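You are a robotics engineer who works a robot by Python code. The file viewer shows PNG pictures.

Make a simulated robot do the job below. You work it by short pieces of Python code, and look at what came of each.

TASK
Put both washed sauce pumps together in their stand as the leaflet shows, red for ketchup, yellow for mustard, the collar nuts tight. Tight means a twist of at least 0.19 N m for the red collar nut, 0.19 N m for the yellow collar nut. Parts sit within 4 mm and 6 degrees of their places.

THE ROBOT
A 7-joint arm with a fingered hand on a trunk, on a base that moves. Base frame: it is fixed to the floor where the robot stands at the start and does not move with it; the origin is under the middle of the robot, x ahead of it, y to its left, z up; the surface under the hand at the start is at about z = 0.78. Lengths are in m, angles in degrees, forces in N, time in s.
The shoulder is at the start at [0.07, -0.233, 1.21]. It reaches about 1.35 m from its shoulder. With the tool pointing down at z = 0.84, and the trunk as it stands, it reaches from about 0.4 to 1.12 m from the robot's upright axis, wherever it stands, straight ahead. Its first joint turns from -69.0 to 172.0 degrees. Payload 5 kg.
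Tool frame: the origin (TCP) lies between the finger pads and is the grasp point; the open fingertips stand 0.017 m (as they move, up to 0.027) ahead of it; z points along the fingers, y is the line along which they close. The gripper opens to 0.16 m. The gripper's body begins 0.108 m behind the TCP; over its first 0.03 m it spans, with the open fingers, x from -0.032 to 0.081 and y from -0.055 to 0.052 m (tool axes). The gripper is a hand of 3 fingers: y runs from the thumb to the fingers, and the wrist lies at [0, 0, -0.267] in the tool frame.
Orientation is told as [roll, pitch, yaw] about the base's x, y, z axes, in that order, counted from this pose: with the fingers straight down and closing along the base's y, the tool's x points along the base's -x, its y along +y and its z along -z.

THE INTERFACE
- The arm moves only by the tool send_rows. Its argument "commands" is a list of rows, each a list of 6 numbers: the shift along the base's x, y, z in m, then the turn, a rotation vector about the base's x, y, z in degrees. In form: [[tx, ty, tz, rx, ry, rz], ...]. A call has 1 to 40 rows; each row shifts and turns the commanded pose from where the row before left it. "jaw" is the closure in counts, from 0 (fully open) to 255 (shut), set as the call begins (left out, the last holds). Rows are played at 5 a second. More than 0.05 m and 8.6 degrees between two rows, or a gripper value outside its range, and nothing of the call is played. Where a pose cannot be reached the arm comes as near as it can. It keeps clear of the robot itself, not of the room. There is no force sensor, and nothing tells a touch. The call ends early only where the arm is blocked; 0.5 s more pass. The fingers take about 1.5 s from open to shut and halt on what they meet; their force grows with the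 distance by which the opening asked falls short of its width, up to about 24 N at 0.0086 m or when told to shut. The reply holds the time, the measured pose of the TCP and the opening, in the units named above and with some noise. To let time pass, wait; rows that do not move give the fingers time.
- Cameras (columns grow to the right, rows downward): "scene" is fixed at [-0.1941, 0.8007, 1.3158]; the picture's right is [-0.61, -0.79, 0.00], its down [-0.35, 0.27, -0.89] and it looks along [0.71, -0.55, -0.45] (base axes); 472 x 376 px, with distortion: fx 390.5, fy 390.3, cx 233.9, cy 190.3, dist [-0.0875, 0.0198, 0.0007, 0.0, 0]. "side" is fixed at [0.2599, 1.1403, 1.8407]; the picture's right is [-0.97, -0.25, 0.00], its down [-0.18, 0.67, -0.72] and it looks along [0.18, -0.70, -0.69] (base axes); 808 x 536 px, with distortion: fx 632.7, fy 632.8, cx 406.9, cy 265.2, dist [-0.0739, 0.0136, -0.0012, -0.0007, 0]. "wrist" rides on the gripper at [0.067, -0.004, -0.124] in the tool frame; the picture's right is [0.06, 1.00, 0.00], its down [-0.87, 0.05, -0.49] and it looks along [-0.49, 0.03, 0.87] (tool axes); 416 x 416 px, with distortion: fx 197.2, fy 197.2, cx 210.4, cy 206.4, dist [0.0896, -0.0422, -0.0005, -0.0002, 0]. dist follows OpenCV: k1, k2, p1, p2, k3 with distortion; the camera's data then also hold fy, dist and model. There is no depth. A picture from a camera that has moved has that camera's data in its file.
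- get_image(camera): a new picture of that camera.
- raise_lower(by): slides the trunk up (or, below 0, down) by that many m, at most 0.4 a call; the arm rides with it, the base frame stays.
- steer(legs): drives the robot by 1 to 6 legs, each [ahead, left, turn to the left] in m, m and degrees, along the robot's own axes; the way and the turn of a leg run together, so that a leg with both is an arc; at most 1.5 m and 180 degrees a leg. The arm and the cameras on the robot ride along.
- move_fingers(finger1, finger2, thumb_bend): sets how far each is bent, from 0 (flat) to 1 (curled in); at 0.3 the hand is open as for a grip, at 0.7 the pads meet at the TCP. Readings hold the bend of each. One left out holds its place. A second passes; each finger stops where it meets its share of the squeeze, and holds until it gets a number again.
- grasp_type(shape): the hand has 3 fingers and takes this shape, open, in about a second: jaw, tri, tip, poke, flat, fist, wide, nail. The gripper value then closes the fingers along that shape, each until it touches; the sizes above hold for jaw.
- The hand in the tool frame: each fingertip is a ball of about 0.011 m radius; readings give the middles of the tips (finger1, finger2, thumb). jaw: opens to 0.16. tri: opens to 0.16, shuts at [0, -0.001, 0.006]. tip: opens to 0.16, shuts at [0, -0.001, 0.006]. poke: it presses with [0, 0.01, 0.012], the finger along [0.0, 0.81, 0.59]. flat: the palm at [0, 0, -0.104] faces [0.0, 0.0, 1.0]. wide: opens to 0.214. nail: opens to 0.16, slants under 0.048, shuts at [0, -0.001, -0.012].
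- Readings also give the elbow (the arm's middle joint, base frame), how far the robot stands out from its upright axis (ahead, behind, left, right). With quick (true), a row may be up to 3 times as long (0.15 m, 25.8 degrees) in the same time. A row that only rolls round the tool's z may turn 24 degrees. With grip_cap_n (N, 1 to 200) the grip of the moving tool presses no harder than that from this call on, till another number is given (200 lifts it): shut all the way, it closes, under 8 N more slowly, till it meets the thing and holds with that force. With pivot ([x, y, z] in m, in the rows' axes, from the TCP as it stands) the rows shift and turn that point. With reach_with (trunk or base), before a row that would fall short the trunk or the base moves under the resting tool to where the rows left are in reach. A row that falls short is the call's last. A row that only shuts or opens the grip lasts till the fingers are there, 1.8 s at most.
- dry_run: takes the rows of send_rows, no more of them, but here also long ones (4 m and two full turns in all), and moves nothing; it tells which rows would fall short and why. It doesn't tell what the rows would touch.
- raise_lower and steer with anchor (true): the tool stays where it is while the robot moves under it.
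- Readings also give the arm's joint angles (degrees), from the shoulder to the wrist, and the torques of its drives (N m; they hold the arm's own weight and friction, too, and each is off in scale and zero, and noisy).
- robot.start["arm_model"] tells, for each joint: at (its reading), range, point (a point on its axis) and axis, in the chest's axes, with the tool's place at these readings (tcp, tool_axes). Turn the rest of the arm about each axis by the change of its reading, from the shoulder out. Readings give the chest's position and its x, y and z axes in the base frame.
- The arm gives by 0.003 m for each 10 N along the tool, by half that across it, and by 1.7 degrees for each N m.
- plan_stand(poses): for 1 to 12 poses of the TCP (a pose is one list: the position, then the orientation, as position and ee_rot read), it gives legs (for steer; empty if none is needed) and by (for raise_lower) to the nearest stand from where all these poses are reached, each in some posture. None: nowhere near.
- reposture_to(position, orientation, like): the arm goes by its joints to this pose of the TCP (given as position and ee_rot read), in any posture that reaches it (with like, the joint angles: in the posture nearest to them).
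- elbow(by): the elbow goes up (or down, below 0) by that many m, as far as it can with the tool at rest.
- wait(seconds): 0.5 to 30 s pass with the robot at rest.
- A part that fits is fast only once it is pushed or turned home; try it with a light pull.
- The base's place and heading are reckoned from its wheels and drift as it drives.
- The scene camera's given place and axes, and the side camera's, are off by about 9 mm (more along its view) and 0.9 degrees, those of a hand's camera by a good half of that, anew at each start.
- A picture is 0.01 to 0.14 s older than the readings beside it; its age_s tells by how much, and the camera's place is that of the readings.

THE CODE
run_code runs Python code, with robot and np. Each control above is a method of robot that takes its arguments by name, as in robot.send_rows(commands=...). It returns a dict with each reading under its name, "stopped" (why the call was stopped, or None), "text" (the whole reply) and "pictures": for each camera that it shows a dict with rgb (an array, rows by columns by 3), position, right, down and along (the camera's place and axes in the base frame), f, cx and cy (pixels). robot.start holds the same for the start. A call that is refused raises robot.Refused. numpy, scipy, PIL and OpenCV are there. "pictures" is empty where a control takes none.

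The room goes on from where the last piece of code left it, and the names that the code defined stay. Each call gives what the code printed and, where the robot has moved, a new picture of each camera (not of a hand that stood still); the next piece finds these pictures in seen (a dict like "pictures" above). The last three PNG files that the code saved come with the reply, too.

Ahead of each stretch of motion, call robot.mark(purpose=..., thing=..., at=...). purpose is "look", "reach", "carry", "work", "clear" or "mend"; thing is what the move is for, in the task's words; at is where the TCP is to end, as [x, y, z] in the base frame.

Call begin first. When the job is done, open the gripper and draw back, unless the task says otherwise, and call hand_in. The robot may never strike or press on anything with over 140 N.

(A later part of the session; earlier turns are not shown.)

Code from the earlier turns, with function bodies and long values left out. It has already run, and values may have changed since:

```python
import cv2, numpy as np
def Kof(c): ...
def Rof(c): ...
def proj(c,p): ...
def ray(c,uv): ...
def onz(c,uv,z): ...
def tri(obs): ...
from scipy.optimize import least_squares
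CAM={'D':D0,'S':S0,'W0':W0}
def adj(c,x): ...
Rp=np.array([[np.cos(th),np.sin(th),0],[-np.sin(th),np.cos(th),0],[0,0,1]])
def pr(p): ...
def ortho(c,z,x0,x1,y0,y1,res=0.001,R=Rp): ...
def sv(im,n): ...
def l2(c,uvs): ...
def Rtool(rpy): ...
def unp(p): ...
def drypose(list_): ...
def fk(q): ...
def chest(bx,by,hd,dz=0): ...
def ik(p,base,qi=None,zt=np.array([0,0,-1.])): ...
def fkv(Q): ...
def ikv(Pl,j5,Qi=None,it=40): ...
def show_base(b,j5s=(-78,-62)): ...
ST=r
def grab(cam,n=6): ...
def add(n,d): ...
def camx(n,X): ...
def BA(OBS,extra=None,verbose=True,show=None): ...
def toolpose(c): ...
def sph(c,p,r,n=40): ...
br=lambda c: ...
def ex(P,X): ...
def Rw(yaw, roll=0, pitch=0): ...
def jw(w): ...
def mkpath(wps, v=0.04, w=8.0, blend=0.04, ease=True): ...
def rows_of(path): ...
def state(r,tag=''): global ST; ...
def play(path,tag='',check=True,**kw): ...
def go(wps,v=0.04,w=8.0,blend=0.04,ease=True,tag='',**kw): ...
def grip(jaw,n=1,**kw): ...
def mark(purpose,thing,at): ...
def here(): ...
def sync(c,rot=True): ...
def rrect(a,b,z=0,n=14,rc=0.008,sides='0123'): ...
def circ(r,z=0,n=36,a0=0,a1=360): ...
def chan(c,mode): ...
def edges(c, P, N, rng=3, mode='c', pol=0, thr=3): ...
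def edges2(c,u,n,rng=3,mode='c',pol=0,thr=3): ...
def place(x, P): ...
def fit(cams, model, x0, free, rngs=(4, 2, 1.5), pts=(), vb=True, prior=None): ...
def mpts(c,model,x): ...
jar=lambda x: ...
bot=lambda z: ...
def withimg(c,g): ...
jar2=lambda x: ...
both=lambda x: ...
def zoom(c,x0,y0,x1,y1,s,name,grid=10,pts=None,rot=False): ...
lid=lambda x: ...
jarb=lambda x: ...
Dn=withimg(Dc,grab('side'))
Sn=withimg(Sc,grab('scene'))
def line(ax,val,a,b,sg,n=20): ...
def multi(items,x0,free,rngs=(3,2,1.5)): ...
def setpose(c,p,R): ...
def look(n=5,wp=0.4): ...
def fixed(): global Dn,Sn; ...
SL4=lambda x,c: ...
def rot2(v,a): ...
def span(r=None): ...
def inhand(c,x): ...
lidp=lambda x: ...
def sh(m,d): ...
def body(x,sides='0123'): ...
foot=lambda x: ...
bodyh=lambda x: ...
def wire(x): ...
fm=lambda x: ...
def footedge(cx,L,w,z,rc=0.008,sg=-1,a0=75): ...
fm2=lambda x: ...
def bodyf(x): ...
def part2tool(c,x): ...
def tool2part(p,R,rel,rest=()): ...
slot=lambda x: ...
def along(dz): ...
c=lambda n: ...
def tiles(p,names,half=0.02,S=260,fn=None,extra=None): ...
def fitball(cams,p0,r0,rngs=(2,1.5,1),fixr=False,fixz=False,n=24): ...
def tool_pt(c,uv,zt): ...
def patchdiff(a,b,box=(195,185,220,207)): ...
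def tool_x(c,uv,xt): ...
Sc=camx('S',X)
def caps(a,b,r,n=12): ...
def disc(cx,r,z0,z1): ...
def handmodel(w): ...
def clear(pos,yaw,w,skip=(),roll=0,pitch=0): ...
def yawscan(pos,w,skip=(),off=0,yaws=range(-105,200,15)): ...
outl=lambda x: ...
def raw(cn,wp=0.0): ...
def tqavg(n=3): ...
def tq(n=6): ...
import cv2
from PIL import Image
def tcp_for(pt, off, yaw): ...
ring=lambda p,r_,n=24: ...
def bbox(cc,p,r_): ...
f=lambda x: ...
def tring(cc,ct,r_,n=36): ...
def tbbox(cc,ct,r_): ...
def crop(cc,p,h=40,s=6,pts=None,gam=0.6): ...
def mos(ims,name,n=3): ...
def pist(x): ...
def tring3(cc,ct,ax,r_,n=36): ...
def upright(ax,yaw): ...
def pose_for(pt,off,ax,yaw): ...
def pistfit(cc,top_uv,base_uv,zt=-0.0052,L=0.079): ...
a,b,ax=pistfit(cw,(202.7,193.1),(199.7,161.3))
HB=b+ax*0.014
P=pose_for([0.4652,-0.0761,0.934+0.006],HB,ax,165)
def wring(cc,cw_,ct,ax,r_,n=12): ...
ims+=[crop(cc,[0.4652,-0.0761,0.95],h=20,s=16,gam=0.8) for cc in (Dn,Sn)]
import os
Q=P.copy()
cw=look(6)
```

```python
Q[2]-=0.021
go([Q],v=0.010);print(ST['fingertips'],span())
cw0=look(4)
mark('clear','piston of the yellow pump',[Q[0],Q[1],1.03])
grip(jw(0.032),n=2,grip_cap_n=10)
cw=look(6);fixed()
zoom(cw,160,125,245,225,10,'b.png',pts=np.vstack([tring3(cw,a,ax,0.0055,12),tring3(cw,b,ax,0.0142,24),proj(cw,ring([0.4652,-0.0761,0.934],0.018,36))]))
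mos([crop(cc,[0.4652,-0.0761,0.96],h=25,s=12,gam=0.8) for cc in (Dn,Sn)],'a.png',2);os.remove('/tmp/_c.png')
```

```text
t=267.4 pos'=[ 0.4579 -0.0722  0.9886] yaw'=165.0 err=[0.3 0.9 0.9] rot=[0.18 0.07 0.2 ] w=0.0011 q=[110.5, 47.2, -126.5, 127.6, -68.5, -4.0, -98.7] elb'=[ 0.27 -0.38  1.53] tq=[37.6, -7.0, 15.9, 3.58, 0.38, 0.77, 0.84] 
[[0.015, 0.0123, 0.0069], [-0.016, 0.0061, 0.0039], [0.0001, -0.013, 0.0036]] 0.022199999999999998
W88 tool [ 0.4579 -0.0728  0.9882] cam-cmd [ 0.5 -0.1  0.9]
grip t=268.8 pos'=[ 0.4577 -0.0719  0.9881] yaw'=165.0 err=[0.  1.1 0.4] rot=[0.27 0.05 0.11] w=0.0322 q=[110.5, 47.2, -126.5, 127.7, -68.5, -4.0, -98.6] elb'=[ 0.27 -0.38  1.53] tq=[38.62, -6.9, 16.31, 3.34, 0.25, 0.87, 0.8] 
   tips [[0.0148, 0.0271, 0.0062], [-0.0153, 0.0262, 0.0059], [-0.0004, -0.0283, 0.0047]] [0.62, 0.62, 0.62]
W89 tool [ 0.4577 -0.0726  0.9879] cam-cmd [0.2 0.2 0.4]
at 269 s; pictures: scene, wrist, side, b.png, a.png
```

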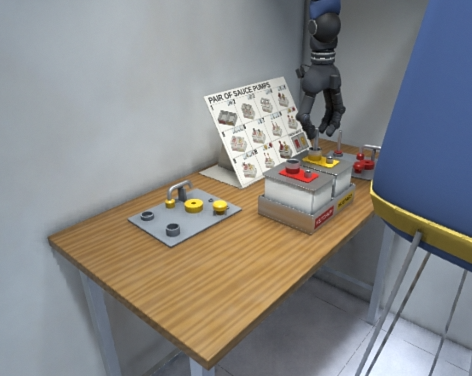

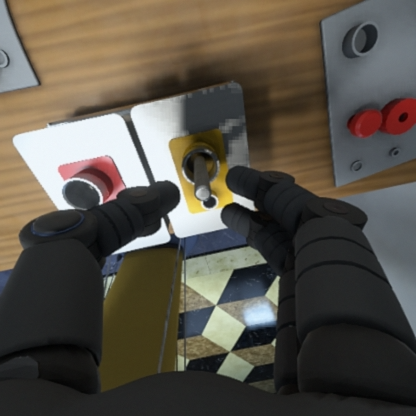

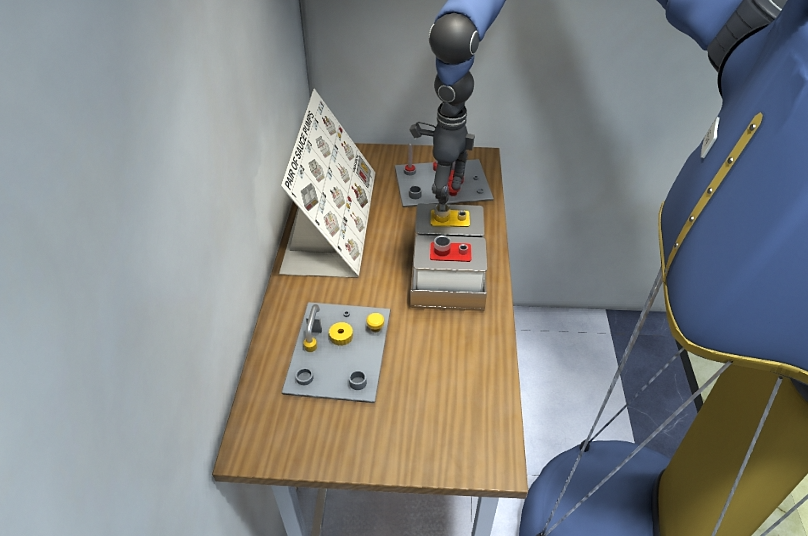

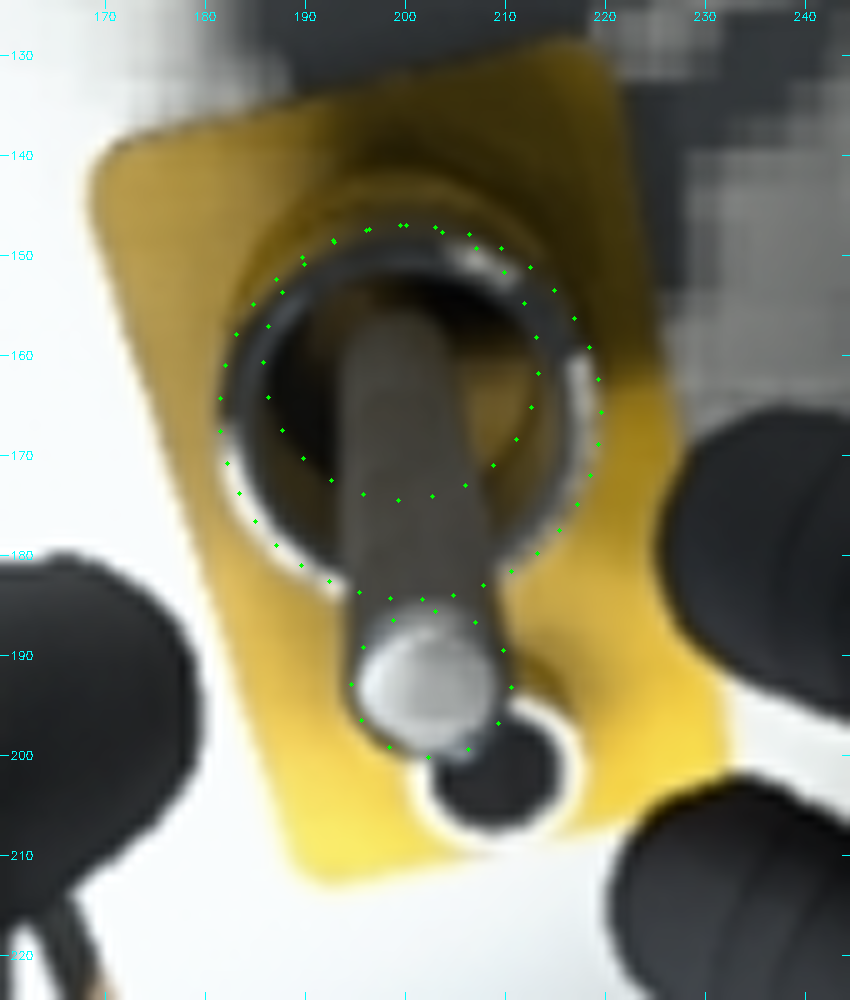

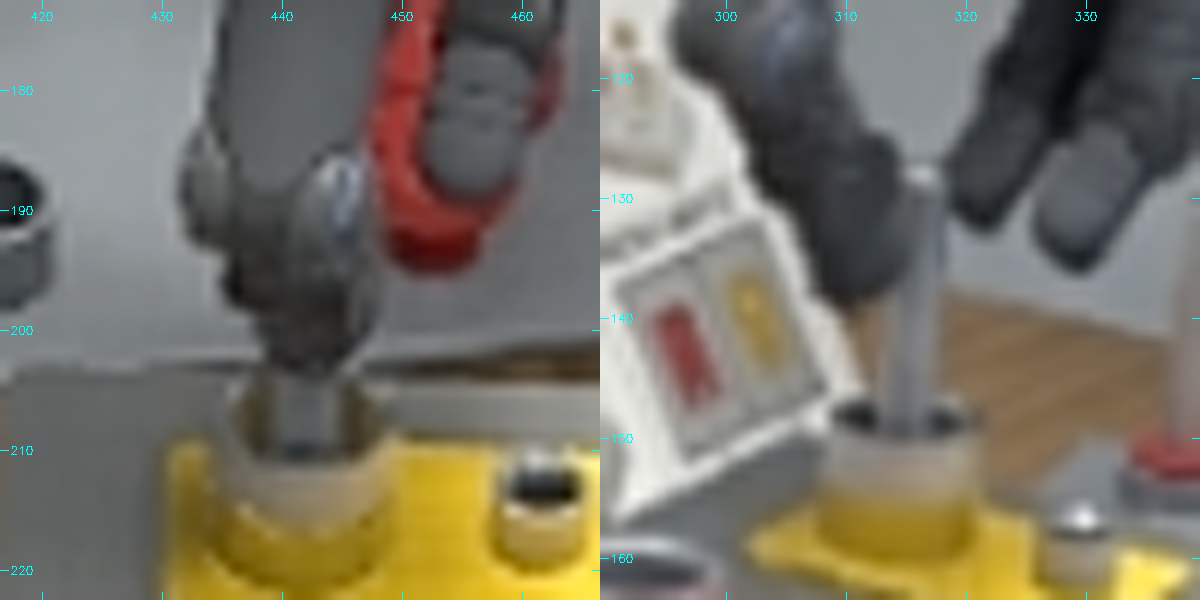

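```python
RODY=pr(cw['tool'][0]+cw['tool'][1]@tool_pt(cw,(202,193),-0.0055));print(RODY)
rr=pr(onz(c('W79'),(397,144),0.883))[0];print(rr,pr(onz(c('W79'),(322.5,121.5),0.804)))
tg=tcp_for([0.5571,-0.4152,0.877],[0.0076,0.0,0],165);print(tg,clear(tg,165,0.032,('rrod','rspring')))
mark('reach','piston of the red pump',tg)
go([[Q[0],Q[1],1.032,165,Q[4],Q[5]],[0.49,-0.19,1.03,165],[tg[0],tg[1]+0.01,0.94,165],[tg[0],tg[1],0.91,165],[tg[0],tg[1],0.877,165]],v=0.04,blend=0.02)
cw=look(8)
zoom(cw,150,120,260,230,9,'b.png',pts=np.vstack([tring(cw,[0.0076,0,-0.006],0.0055,12),proj(cw,ring([0.5571,-0.4152,0.804],0.0142,24))]))
```

```text
[ 0.4653 -0.0753  0.9937]
[ 0.5574 -0.4157  0.883 ] [[ 0.5587 -0.4154  0.804 ]]
[ 0.54975896 -0.41323298  0.877     ] (0.046, 'rspout')
 t=272.2 pos'=[ 0.5498 -0.4131  0.8751] yaw'=165.0 err=[ 0.   0.1 -1.9] rot=[-0.05  0.22  0.1 ] w=0.0319 q=[99.4, 61.1, -126.1, 87.7, -62.5, 5.2, -148.2] elb'=[ 0.17 -0.45  1.43] tq=[39.66, -5.42, 18.18, 1.3, 0.58, 0.86, 0.85] 
W90 tool [ 0.5491 -0.4133  0.8761] cam-cmd [-2.1 -0.2 -1. ]
at 272 s; pictures: scene, wrist, side, b.png
```

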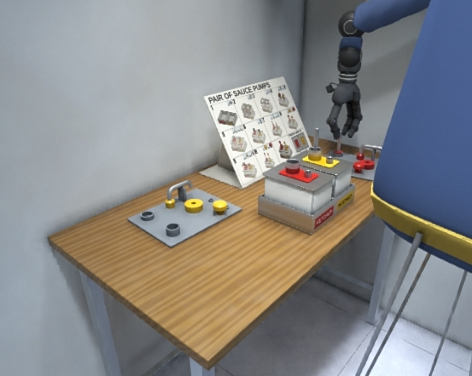

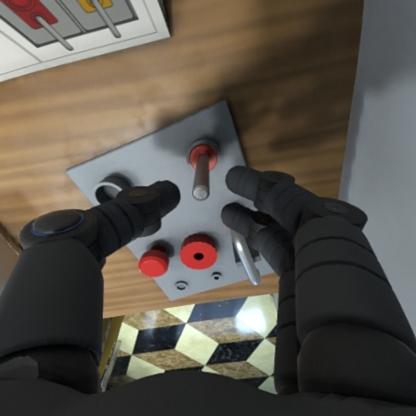

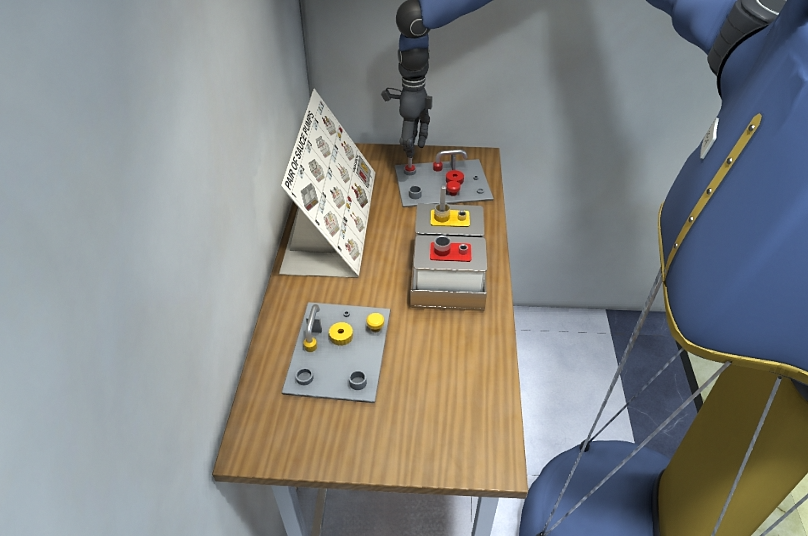

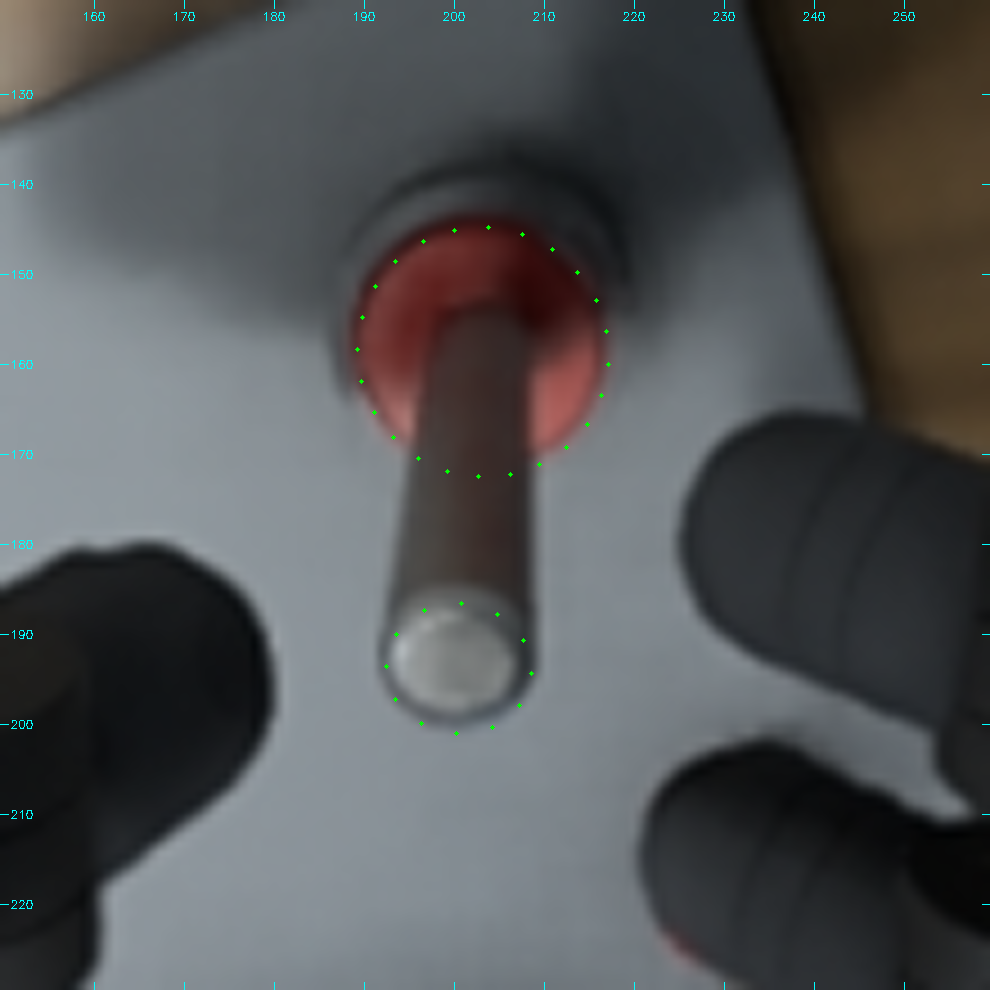

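```python
print(tool_pt(cw,(200.1,192.8),-0.007))
tg[0]+=0.0011;tg[1]-=0.0003
go([[tg[0],tg[1],0.877,165]],v=0.01)
grip(255,n=2,grip_cap_n=8);print(span())
mark('carry','piston of the red pump',[0.455,0.042,0.987])
go([[tg[0],tg[1],0.903,165]],v=0.015);print(ST['fingertips'],span())
cw=look(8)
zoom(cw,160,125,245,210,12,'b.png',pts=np.vstack([tring3(cw,a,ax,0.0055,12),tring3(cw,b,ax,0.0142,24)]))
```

```text
[ 0.00896106 -0.000282   -0.007     ]
 t=272.6 pos'=[ 0.5509 -0.4149  0.8769] yaw'=165.0 err=[ 0.1 -1.3 -0.1] rot=[0.05 0.19 0.1 ] w=0.0319 q=[99.4, 61.0, -126.0, 87.5, -62.5, 5.4, -148.3] elb'=[ 0.17 -0.45  1.44] tq=[39.04, -5.57, 17.74, 1.2, 0.42, 0.86, 0.75] 
grip t=274.7 pos'=[ 0.5506 -0.4147  0.8764] yaw'=165.0 err=[-0.3 -1.1 -0.6] rot=[-0.07  0.12  0.1 ] w=0.0017 q=[99.4, 61.0, -126.0, 87.5, -62.4, 5.3, -148.2] elb'=[ 0.17 -0.45  1.44] tq=[38.87, -5.21, 17.26, 1.89, 0.42, 0.89, 0.86] 
   tips [[0.0153, 0.0143, 0.0066], [-0.0154, 0.0056, 0.004], [0.0005, -0.0108, 0.004]] [0.68, 0.72, 0.7]
0.02075
 t=275.8 pos'=[ 0.5505 -0.416   0.9025] yaw'=165.0 err=[-0.4 -2.5 -0.5] rot=[0.05 0.19 0.1 ] w=0.0021 q=[101.4, 61.8, -125.4, 88.5, -64.9, 5.6, -148.3] elb'=[ 0.16 -0.46  1.44] tq=[39.94, -7.57, 18.22, 1.18, 0.4, 1.06, 0.78] 
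[[0.0153, 0.0143, 0.0066], [-0.0154, 0.0056, 0.004], [0.0005, -0.0108, 0.004]] 0.02075
W91 tool [ 0.5503 -0.4141  0.9022] cam-cmd [-1.5  0.6 -2.2]
at 276 s; pictures: scene, wrist, side, b.png
```

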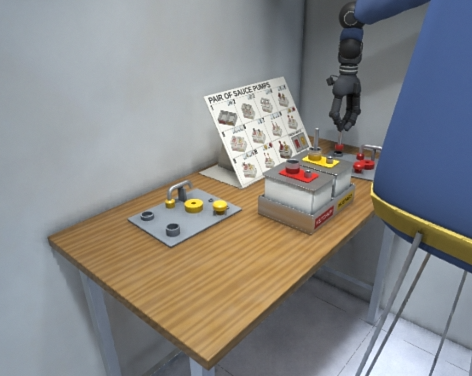

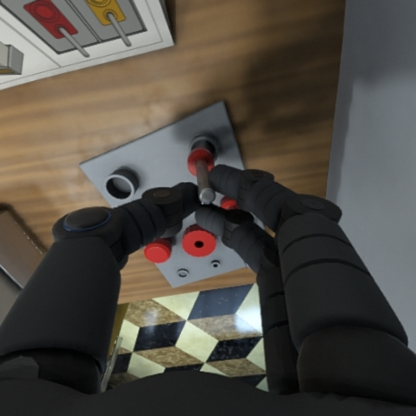

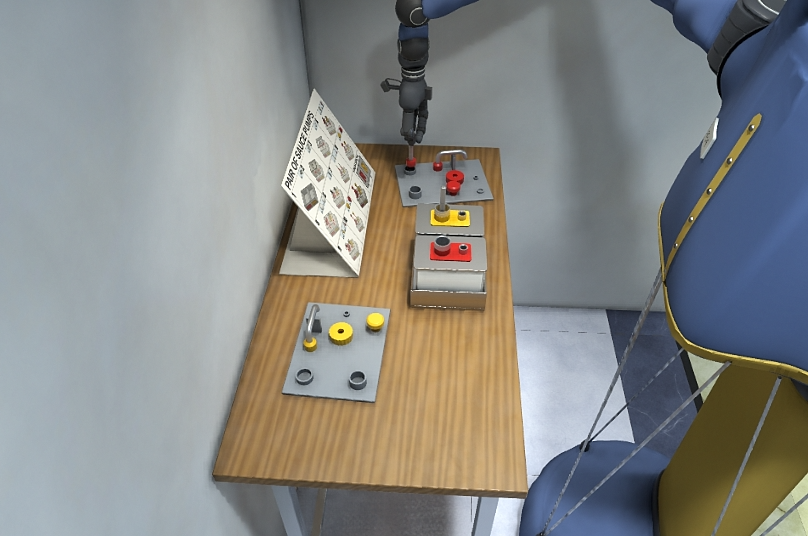

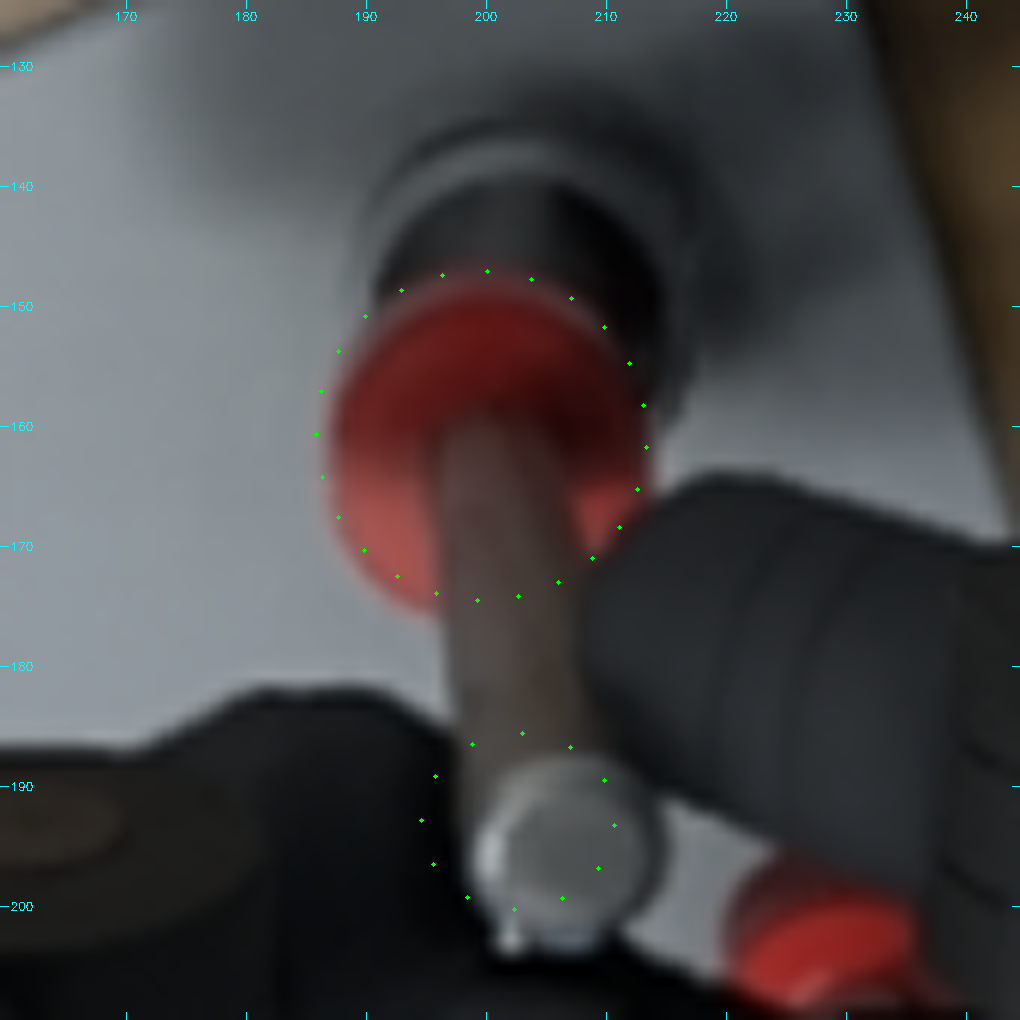

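```python
a,b,ax=pistfit(cw,(206.9,195.9),(200.5,163.2),zt=-0.0066)
HB=b+ax*0.014
P=pose_for([0.4625,0.0397,0.9335+0.006],HB,ax,165);print(P)
go([[0.548,-0.40,0.96,165,P[4]*0.2,P[5]*0.2],[0.535,-0.18,1.05,165,P[4]*0.7,P[5]*0.7],[0.515,0.0,1.05,165,P[4],P[5]],[P[0]+0.008,P[1]-0.003,1.045,165,P[4],P[5]],P],v=0.04,blend=0.05);print(ST['fingertips'],span())
cw=look(8);fixed()
zoom(cw,160,125,245,210,12,'b.png',pts=np.vstack([tring3(cw,a,ax,0.0055,12),tring3(cw,b,ax,0.0142,24),tring3(cw,HB,ax,0.0142,24),proj(cw,ring([0.4625,0.0397,0.9335],0.018,36))]))
ims=[crop(cc,[0.4625,0.0397,0.95],h=20,s=16,gam=0.8,pts=np.vstack([wring(cc,cw,b,ax,0.0142),wring(cc,cw,HB,ax,0.0142),wring(cc,cw,(a+b)/2,ax,0.0055,6),proj(cc,ring([0.4625,0.0397,0.9335],0.018,12))])) for cc in (Dn,Sn)]
mos(ims,'a.png',2);os.remove('/tmp/_c.png')
```

```text
top [ 6.7  4.4 -6.6] headtop [ 3.9 -2.9 72.4] tilt [-2.  -5.3]
[  0.45727041   0.04502678   1.02568154 165.           5.32064537   1.97360252]
 t=279.4 pos'=[0.4583 0.0444 1.0261] yaw'=165.0 err=[ 1.  -0.7  0.4] rot=[0.23 0.01 0.11] w=0.0021 q=[111.2, 33.9, -120.5, 130.8, -70.5, 0.3, -82.1] elb'=[ 0.36 -0.29  1.57] tq=[41.89, -3.45, 16.09, 2.94, 0.2, 1.02, 0.77] 
[[0.0153, 0.0143, 0.0066], [-0.0154, 0.0056, 0.004], [0.0005, -0.0108, 0.004]] 0.02075
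W92 tool [0.4576 0.0451 1.0258] cam-cmd [ 0.1  1.  -0.1]
at 279 s; pictures: scene, wrist, side, b.png, a.png
```

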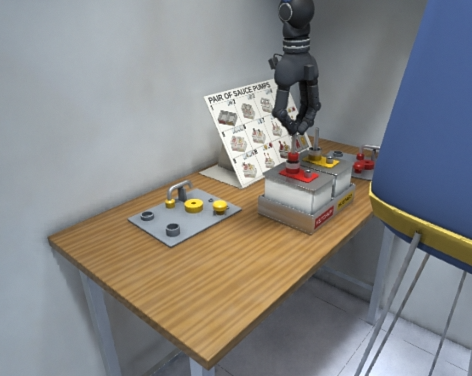

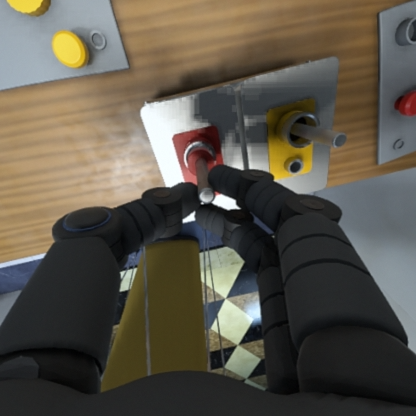

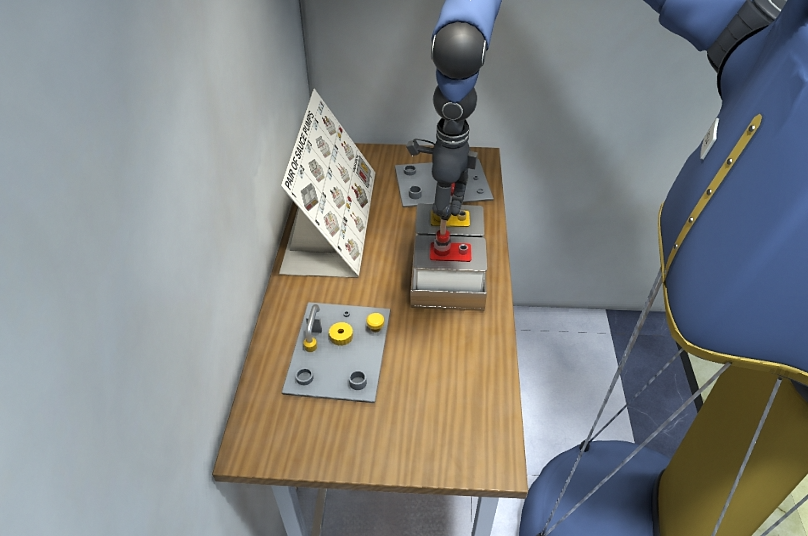

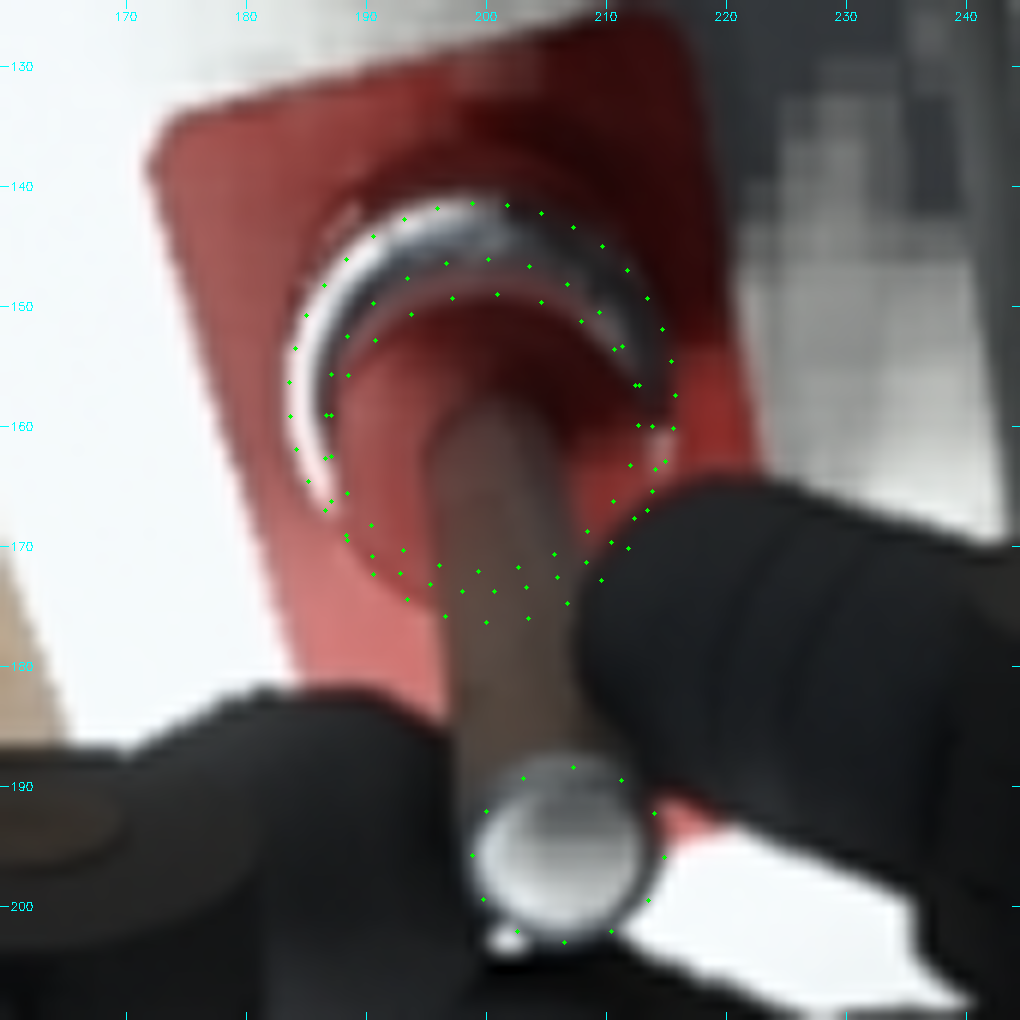

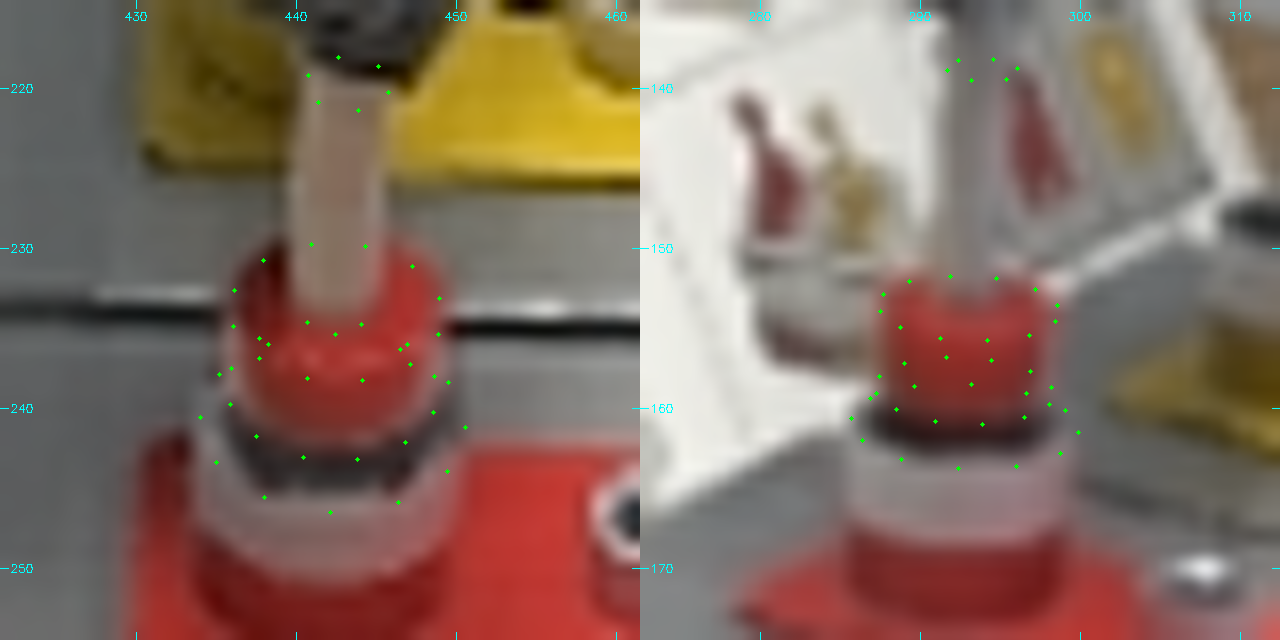

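```python
Q=P.copy();Q[0]+=0.0008;Q[1]+=0.0002;Q1=Q.copy();Q1[2]-=0.003;Q[2]-=0.019
go([Q1,Q],v=0.005,blend=0.001);print(ST['fingertips'],span())
cw=look(6)
zoom(cw,160,125,245,210,12,'b.png',pts=np.vstack([tring3(cw,a,ax,0.0055,12),tring3(cw,b,ax,0.0142,24),proj(cw,ring([0.4625,0.0397,0.9335],0.018,36))]))
```

```text
t=280.8 pos'=[0.4581 0.0448 1.0082] yaw'=165.0 err=[-0.  -0.4  1.5] rot=[ 0.33 -0.01  0.11] w=0.0021 q=[109.4, 33.7, -121.1, 130.0, -70.0, -1.5, -82.6] elb'=[ 0.36 -0.29  1.55] tq=[41.3, -2.96, 15.56, 3.2, 0.2, 0.88, 0.72] 
[[0.0153, 0.0143, 0.0066], [-0.0154, 0.0056, 0.004], [0.0005, -0.0108, 0.004]] 0.02075
W93 tool [0.4581 0.0452 1.0074] cam-cmd [0.  0.2 0.9]
at 281 s; pictures: scene, wrist, side, b.png
```

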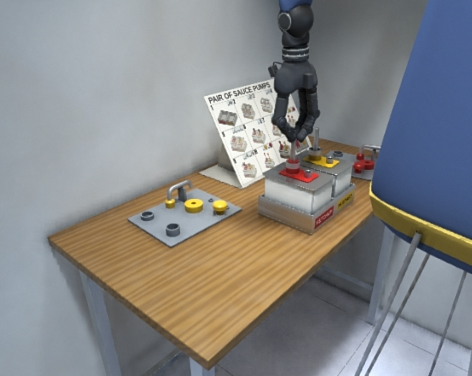

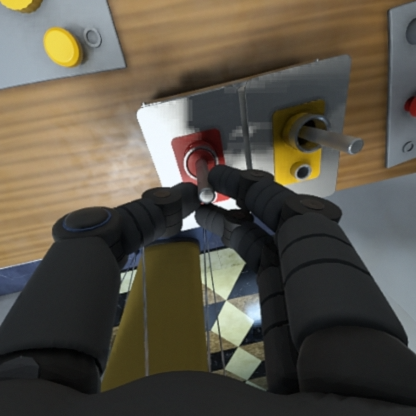

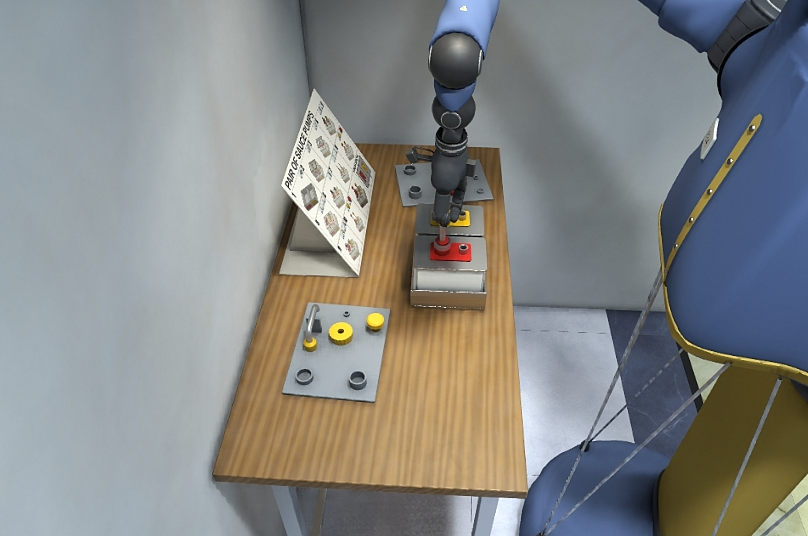

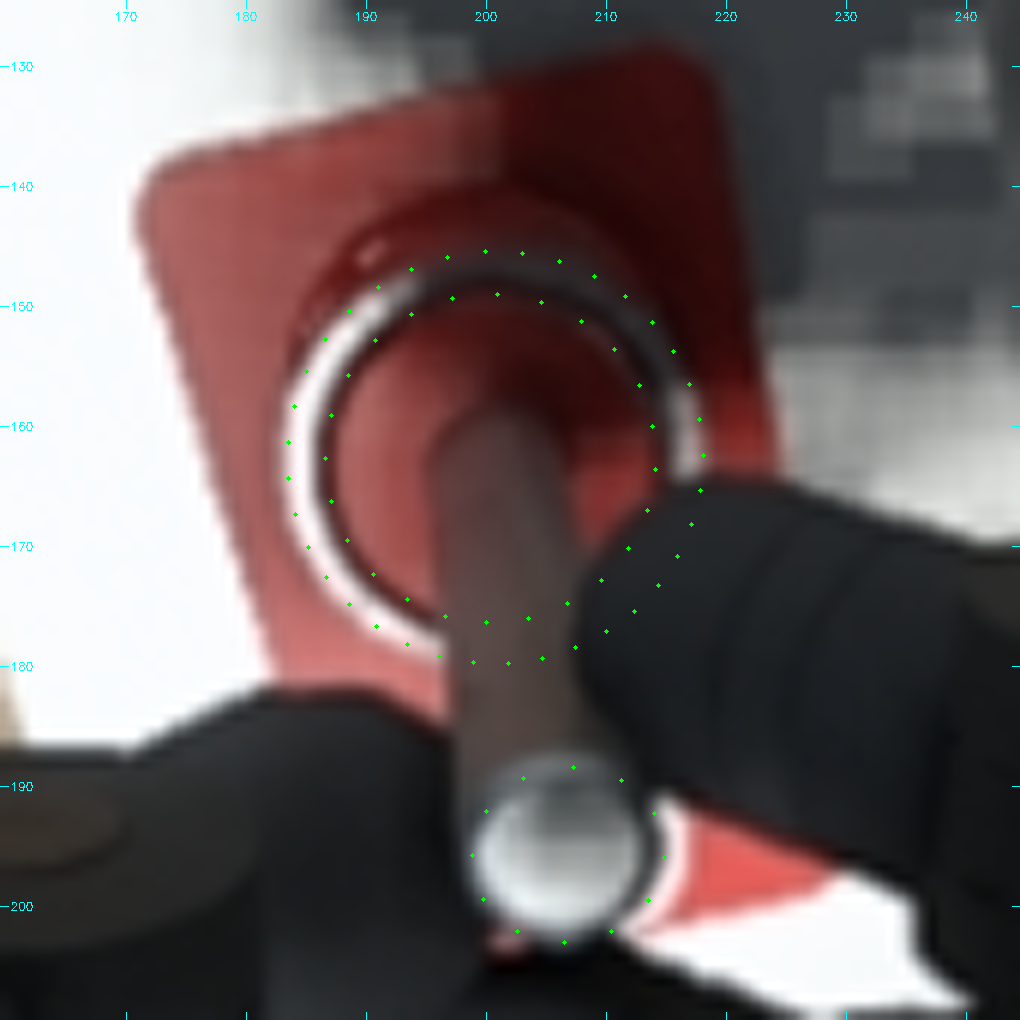

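```python
Q[2]-=0.0205
go([Q],v=0.010);print(ST['fingertips'],span())
mark('clear','piston of the red pump',[Q[0],Q[1],1.03])
grip(jw(0.032),n=2,grip_cap_n=10)
cw=look(6);fixed()
zoom(cw,160,125,245,225,10,'b.png',pts=np.vstack([tring3(cw,a,ax,0.0055,12),proj(cw,ring([0.4625,0.0397,0.9335],0.018,36))]))
ims=[crop(c(k),[0.6728,0.1985,0.80],h=45,s=6,gam=0.7,pts=proj(c(k),ring([0.6728,0.1985,0.806],0.0245,24))) for k in ('W73','W74','W75')]
ims+=[crop(c(k),[0.4299,-0.3809,0.80],h=45,s=6,gam=0.7,pts=proj(c(k),ring([0.4299,-0.3809,0.806],0.0245,24))) for k in ('W55','W61','W90')]
mos(ims,'a.png',3);os.remove('/tmp/_c.png')
print([ (k,pr(v['tool'][0]).round(3).tolist()) for k,v in CAM.items() if k[0]=='W' and 'tool' in v][:54])
```

```text
t=281.9 pos'=[0.4589 0.0447 0.9865] yaw'=165.0 err=[ 0.8 -0.5  0.3] rot=[ 0.33 -0.01  0.11] w=0.0021 q=[107.9, 33.1, -122.4, 129.3, -68.8, -3.4, -82.9] elb'=[ 0.37 -0.29  1.54] tq=[42.71, -2.85, 15.63, 3.84, 0.18, 0.81, 0.85] 
[[0.0153, 0.0143, 0.0066], [-0.0154, 0.0056, 0.004], [0.0005, -0.0108, 0.004]] 0.02075
grip t=283.5 pos'=[0.4589 0.0448 0.9868] yaw'=165.0 err=[ 0.8 -0.4  0.6] rot=[ 0.33 -0.01  0.11] w=0.0309 q=[107.9, 33.1, -122.4, 129.3, -68.8, -3.4, -82.9] elb'=[ 0.37 -0.29  1.54] tq=[41.93, -2.99, 15.62, 3.64, 0.11, 0.87, 0.77] 
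   tips [[0.0146, 0.0274, 0.006], [-0.0154, 0.0257, 0.0058], [-0.0002, -0.0271, 0.0047]] [0.62, 0.62, 0.63]
W94 tool [0.458  0.0456 0.9865] cam-cmd [-1.1  1.6  0.5]
[('W2', [0.753, 0.451, 0.937]), ('W3', [0.753, 0.449, 0.91]), ('W4', [0.446, 0.04, 0.949]), ('W5', [0.444, 0.041, 0.883]), ('W6', [0.674, -0.299, 0.985]), ('W7', [0.701, -0.489, 0.936]), ('W8', [0.701, -0.487, 0.92]), ('W9', [0.446, -0.076, 0.955]), ('W10', [0.451, -0.02, 0.964]), ('W11', [0.525, 0.436, 0.851]), ('W12', [0.526, 0.436, 0.828]), ('W13', [0.446, -0.076, 0.93]), ('W14', [0.447, -0.075, 0.907]), ('W15', [0.49, 0.27, 0.85]), ('W16', [0.489, 0.269, 0.83]), ('W17', [0.441, 0.043, 0.93]), ('W18', [0.49, 0.28, 0.85]), ('W19', [0.487, 0.281, 0.795]), ('W20', [0.487, 0.281, 0.815]), ('W21', [0.487, 0.281, 0.815]), ('W22', [0.443, 0.04, 0.93]), ('W23', [0.453, 0.041, 0.985]), ('W24', [0.678, 0.305, 0.962]), ('W25', [0.677, 0.304, 0.939]), ('W26', [0.461, -0.071, 1.042]), ('W27', [0.462, -0.074, 0.933]), ('W28', [0.464, -0.074, 0.974]), ('W29', [0.535, -0.36, 0.963]), ('W30', [0.536, -0.363, 0.94]), ('W31', [0.46, 0.045, 1.044]), ('W32', [0.462, 0.04, 0.974]), ('W33', [0.602, 0.23, 0.851]), ('W34', [0.602, 0.229, 0.806]), ('W35', [0.601, 0.229, 0.821]), ('W36', [0.601, 0.229, 0.821]), ('W37', [0.602, 0.229, 0.808]), ('W38', [0.46, -0.078, 0.972]), ('W39', [0.461, -0.079, 0.956]), ('W40', [0.662, 0.132, 0.835]), ('W41', [0.662, 0.132, 0.808]), ('W42', [0.663, 0.132, 0.808]), ('W43', [0.663, 0.133, 0.822]), ('W44', [0.411, -0.077, 0.949]), ('W45', [0.412, -0.077, 0.936]), ('W46', [0.412, -0.077, 0.936]), ('W47', [0.352, -0.074, 0.963]), ('W48', [0.36, -0.47, 0.842]), ('W49', [0.361, -0.469, 0.816]), ('W50', [0.361, -0.468, 0.807]), ('W51', [0.361, -0.468, 0.807]), ('W52', [0.361, -0.469, 0.813]), ('W53', [0.361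, -0.469, 0.813]), ('W54', [0.362, -0.468, 0.867]), ('W55', [0.362, -0.468, 0.867])]
at 284 s; pictures: scene, wrist, side, b.png, a.png
```

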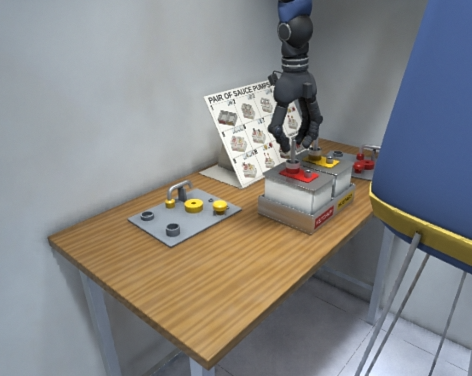

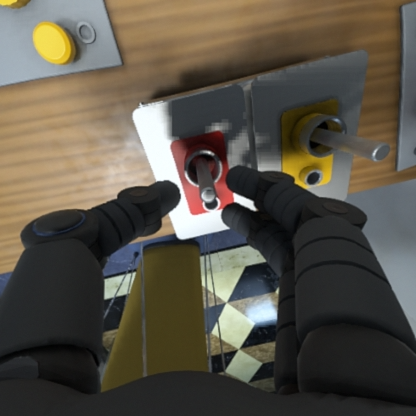

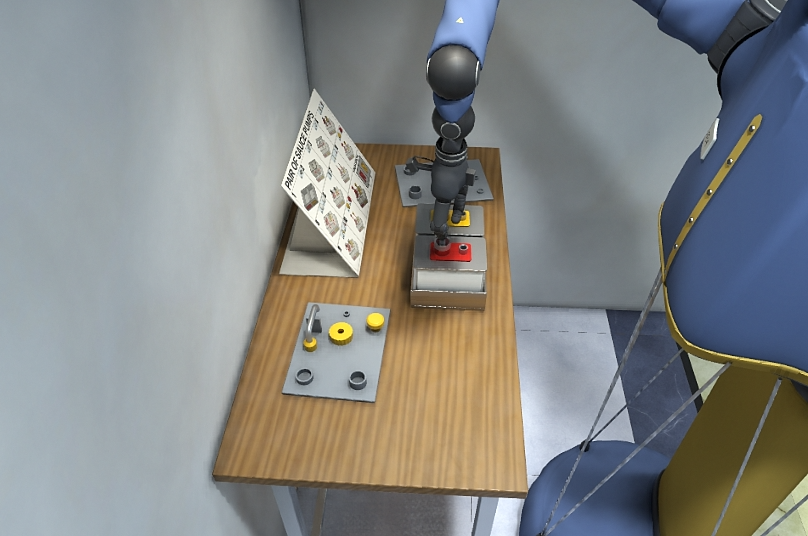

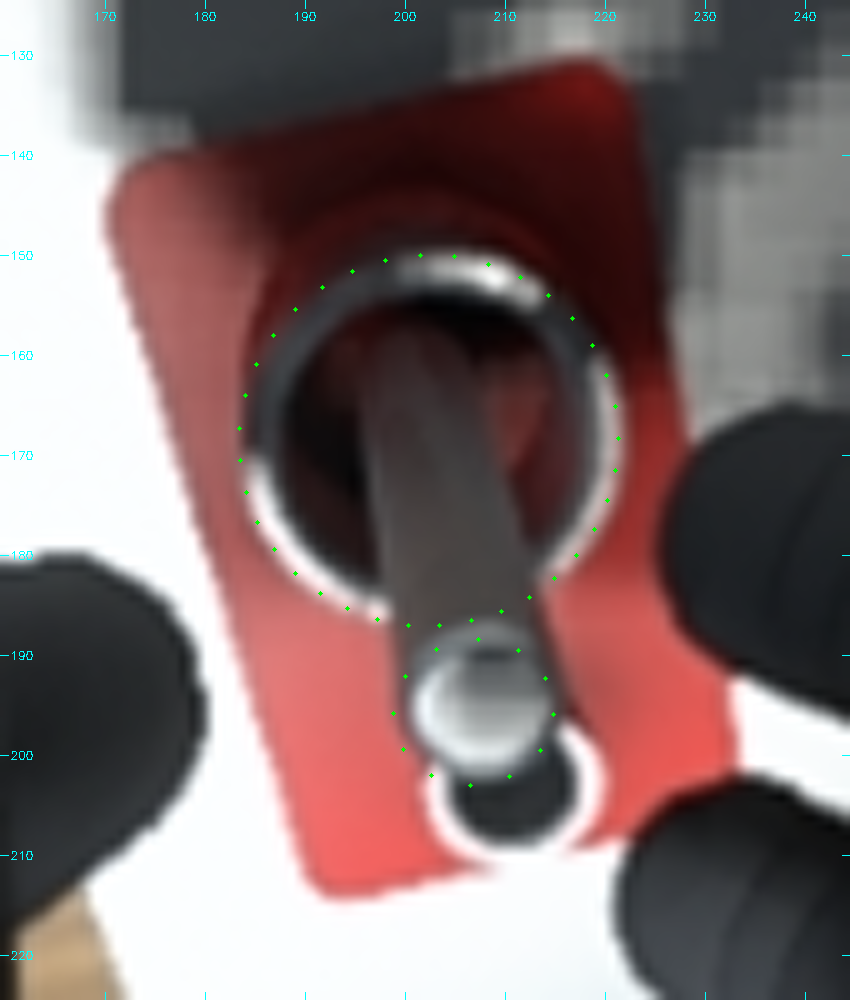

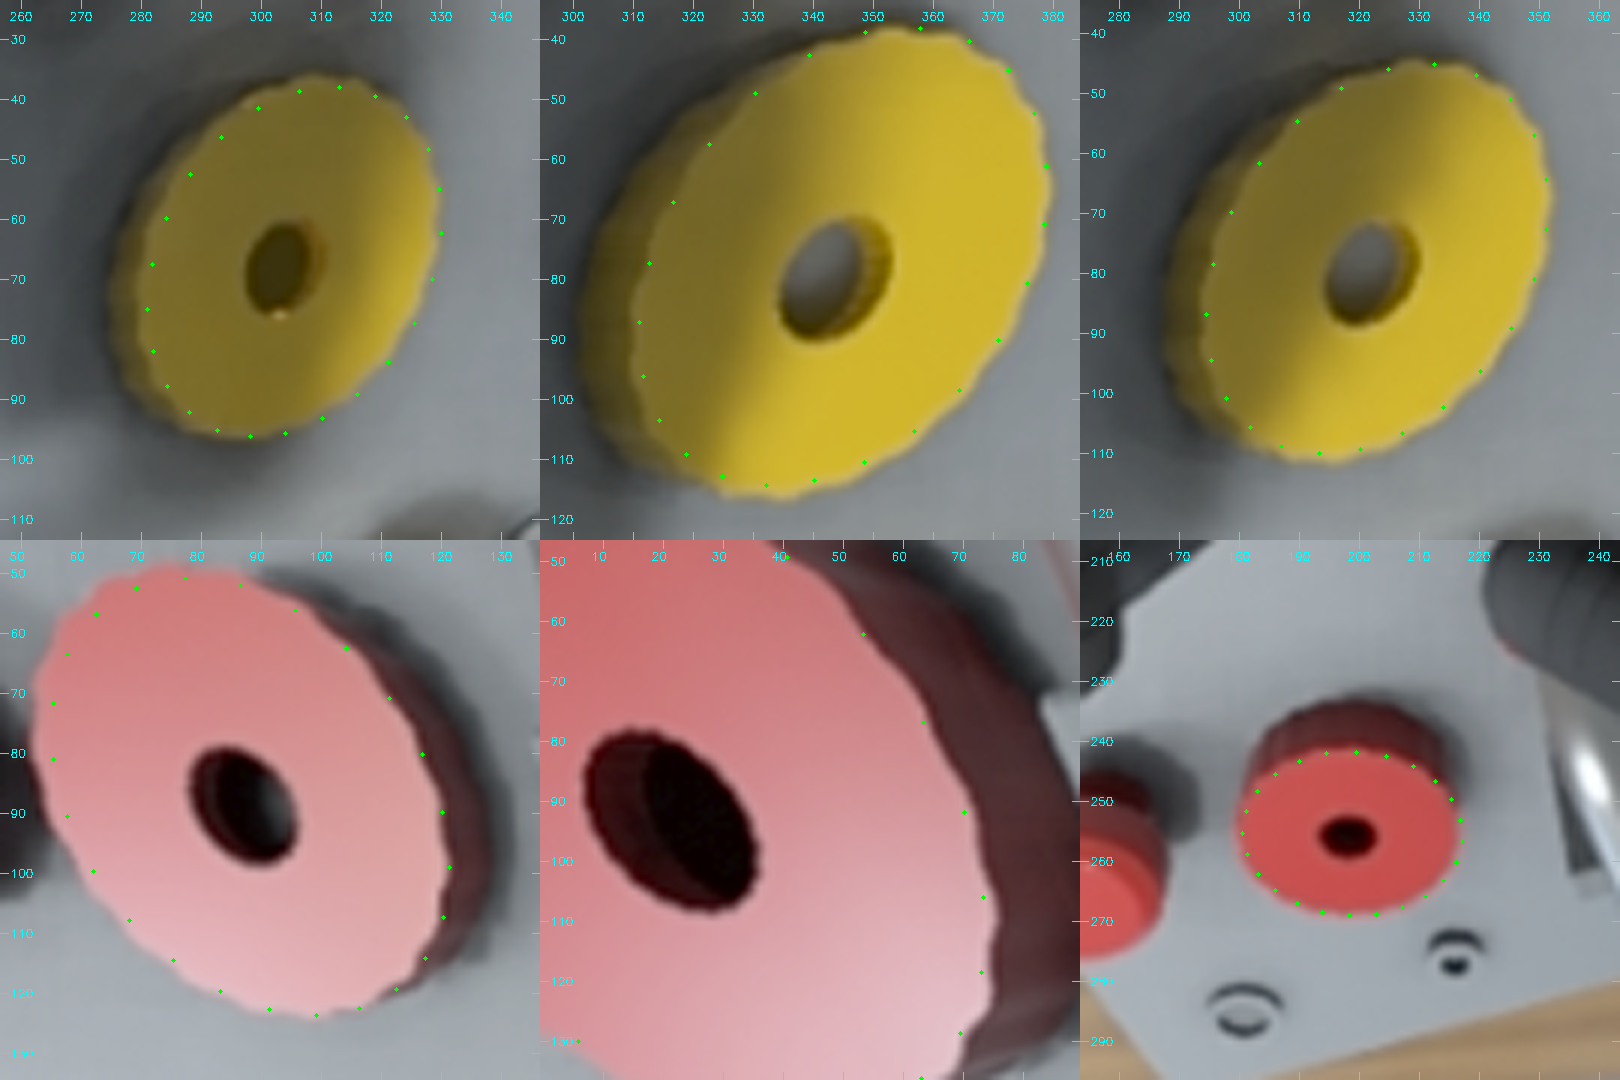

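```python
RODR=pr(cw['tool'][0]+cw['tool'][1]@tool_pt(cw,(207.8,195),-0.0066));print(RODR)
def leafpt(u,v): return np.stack([0.655+0.15*v,0.004-0.416*u,0.78+0.265*v],-1)
best=[]
for k in CAM:
    try: cc=c(k)
    except Exception as e: continue
    for nm,(u,v) in {'p8':(0.87,0.48),'p9':(0.13,0.17),'p10':(0.38,0.17),'p12':(0.87,0.17)}.items():
        Pq=unp(leafpt(np.array(u),np.array(v)));d=Pq-cc['position']
        if d@cc['along']<0.3*np.linalg.norm(d): continue
        q=proj(cc,np.array([Pq,unp(leafpt(np.array(u+0.01),np.array(v))),unp(leafpt(np.array(u),np.array(v+0.01)))]))
        H,W=cc['rgb'].shape[:2]
        if 10<q[0,0]<W-10 and 10<q[0,1]<H-10: best.append((nm,round(abs(np.cross(q[1]-q[0],q[2]-q[0])),1),k))
for nm in ('p8','p9','p10','p12'): print(sorted([b_ for b_ in best if b_[0]==nm],reverse=True)[:5])
def rect(cc,u0=0,u1=1,v0=0,v1=1,res=0.0003):
    U,V=np.meshgrid(np.linspace(u0,u1,int(0.416*(u1-u0)/res)),np.linspace(v1,v0,int(0.305*(v1-v0)/res)))
    Pq=leafpt(U,V).reshape(-1,3)@Rp;q=proj(cc,Pq).reshape(*U.shape,2).astype(np.float32)
    return cv2.remap(cc['rgb'],q[...,0],q[...,1],cv2.INTER_CUBIC)
Image.fromarray(rect(withimg(Sc,grab('scene',12)))).save('a.png')
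```

```text
[0.4638 0.0395 0.9938]
[('p8', np.float64(11.6), 'W30'), ('p8', np.float64(9.2), 'W29'), ('p8', np.float64(8.0), 'W6'), ('p8', np.float64(4.9), 'W8'), ('p8', np.float64(4.3), 'W7')]
[('p9', np.float64(265.2), 'W44'), ('p9', np.float64(41.6), 'W79'), ('p9', np.float64(20.4), 'W24'), ('p9', np.float64(17.4), 'W25'), ('p9', np.float64(17.2), 'W91')]
[('p10', np.float64(281.0), 'W17'), ('p10', np.float64(148.0), 'W22'), ('p10', np.float64(135.1), 'W44'), ('p10', np.float64(97.7), 'W68'), ('p10', np.float64(19.8), 'W71')]
[('p12', np.float64(163.2), 'W68'), ('p12', np.float64(45.8), 'W93'), ('p12', np.float64(28.4), 'W77'), ('p12', np.float64(25.8), 'W87'), ('p12', np.float64(24.8), 'W88')]
at 284 s; pictures: a.png
```

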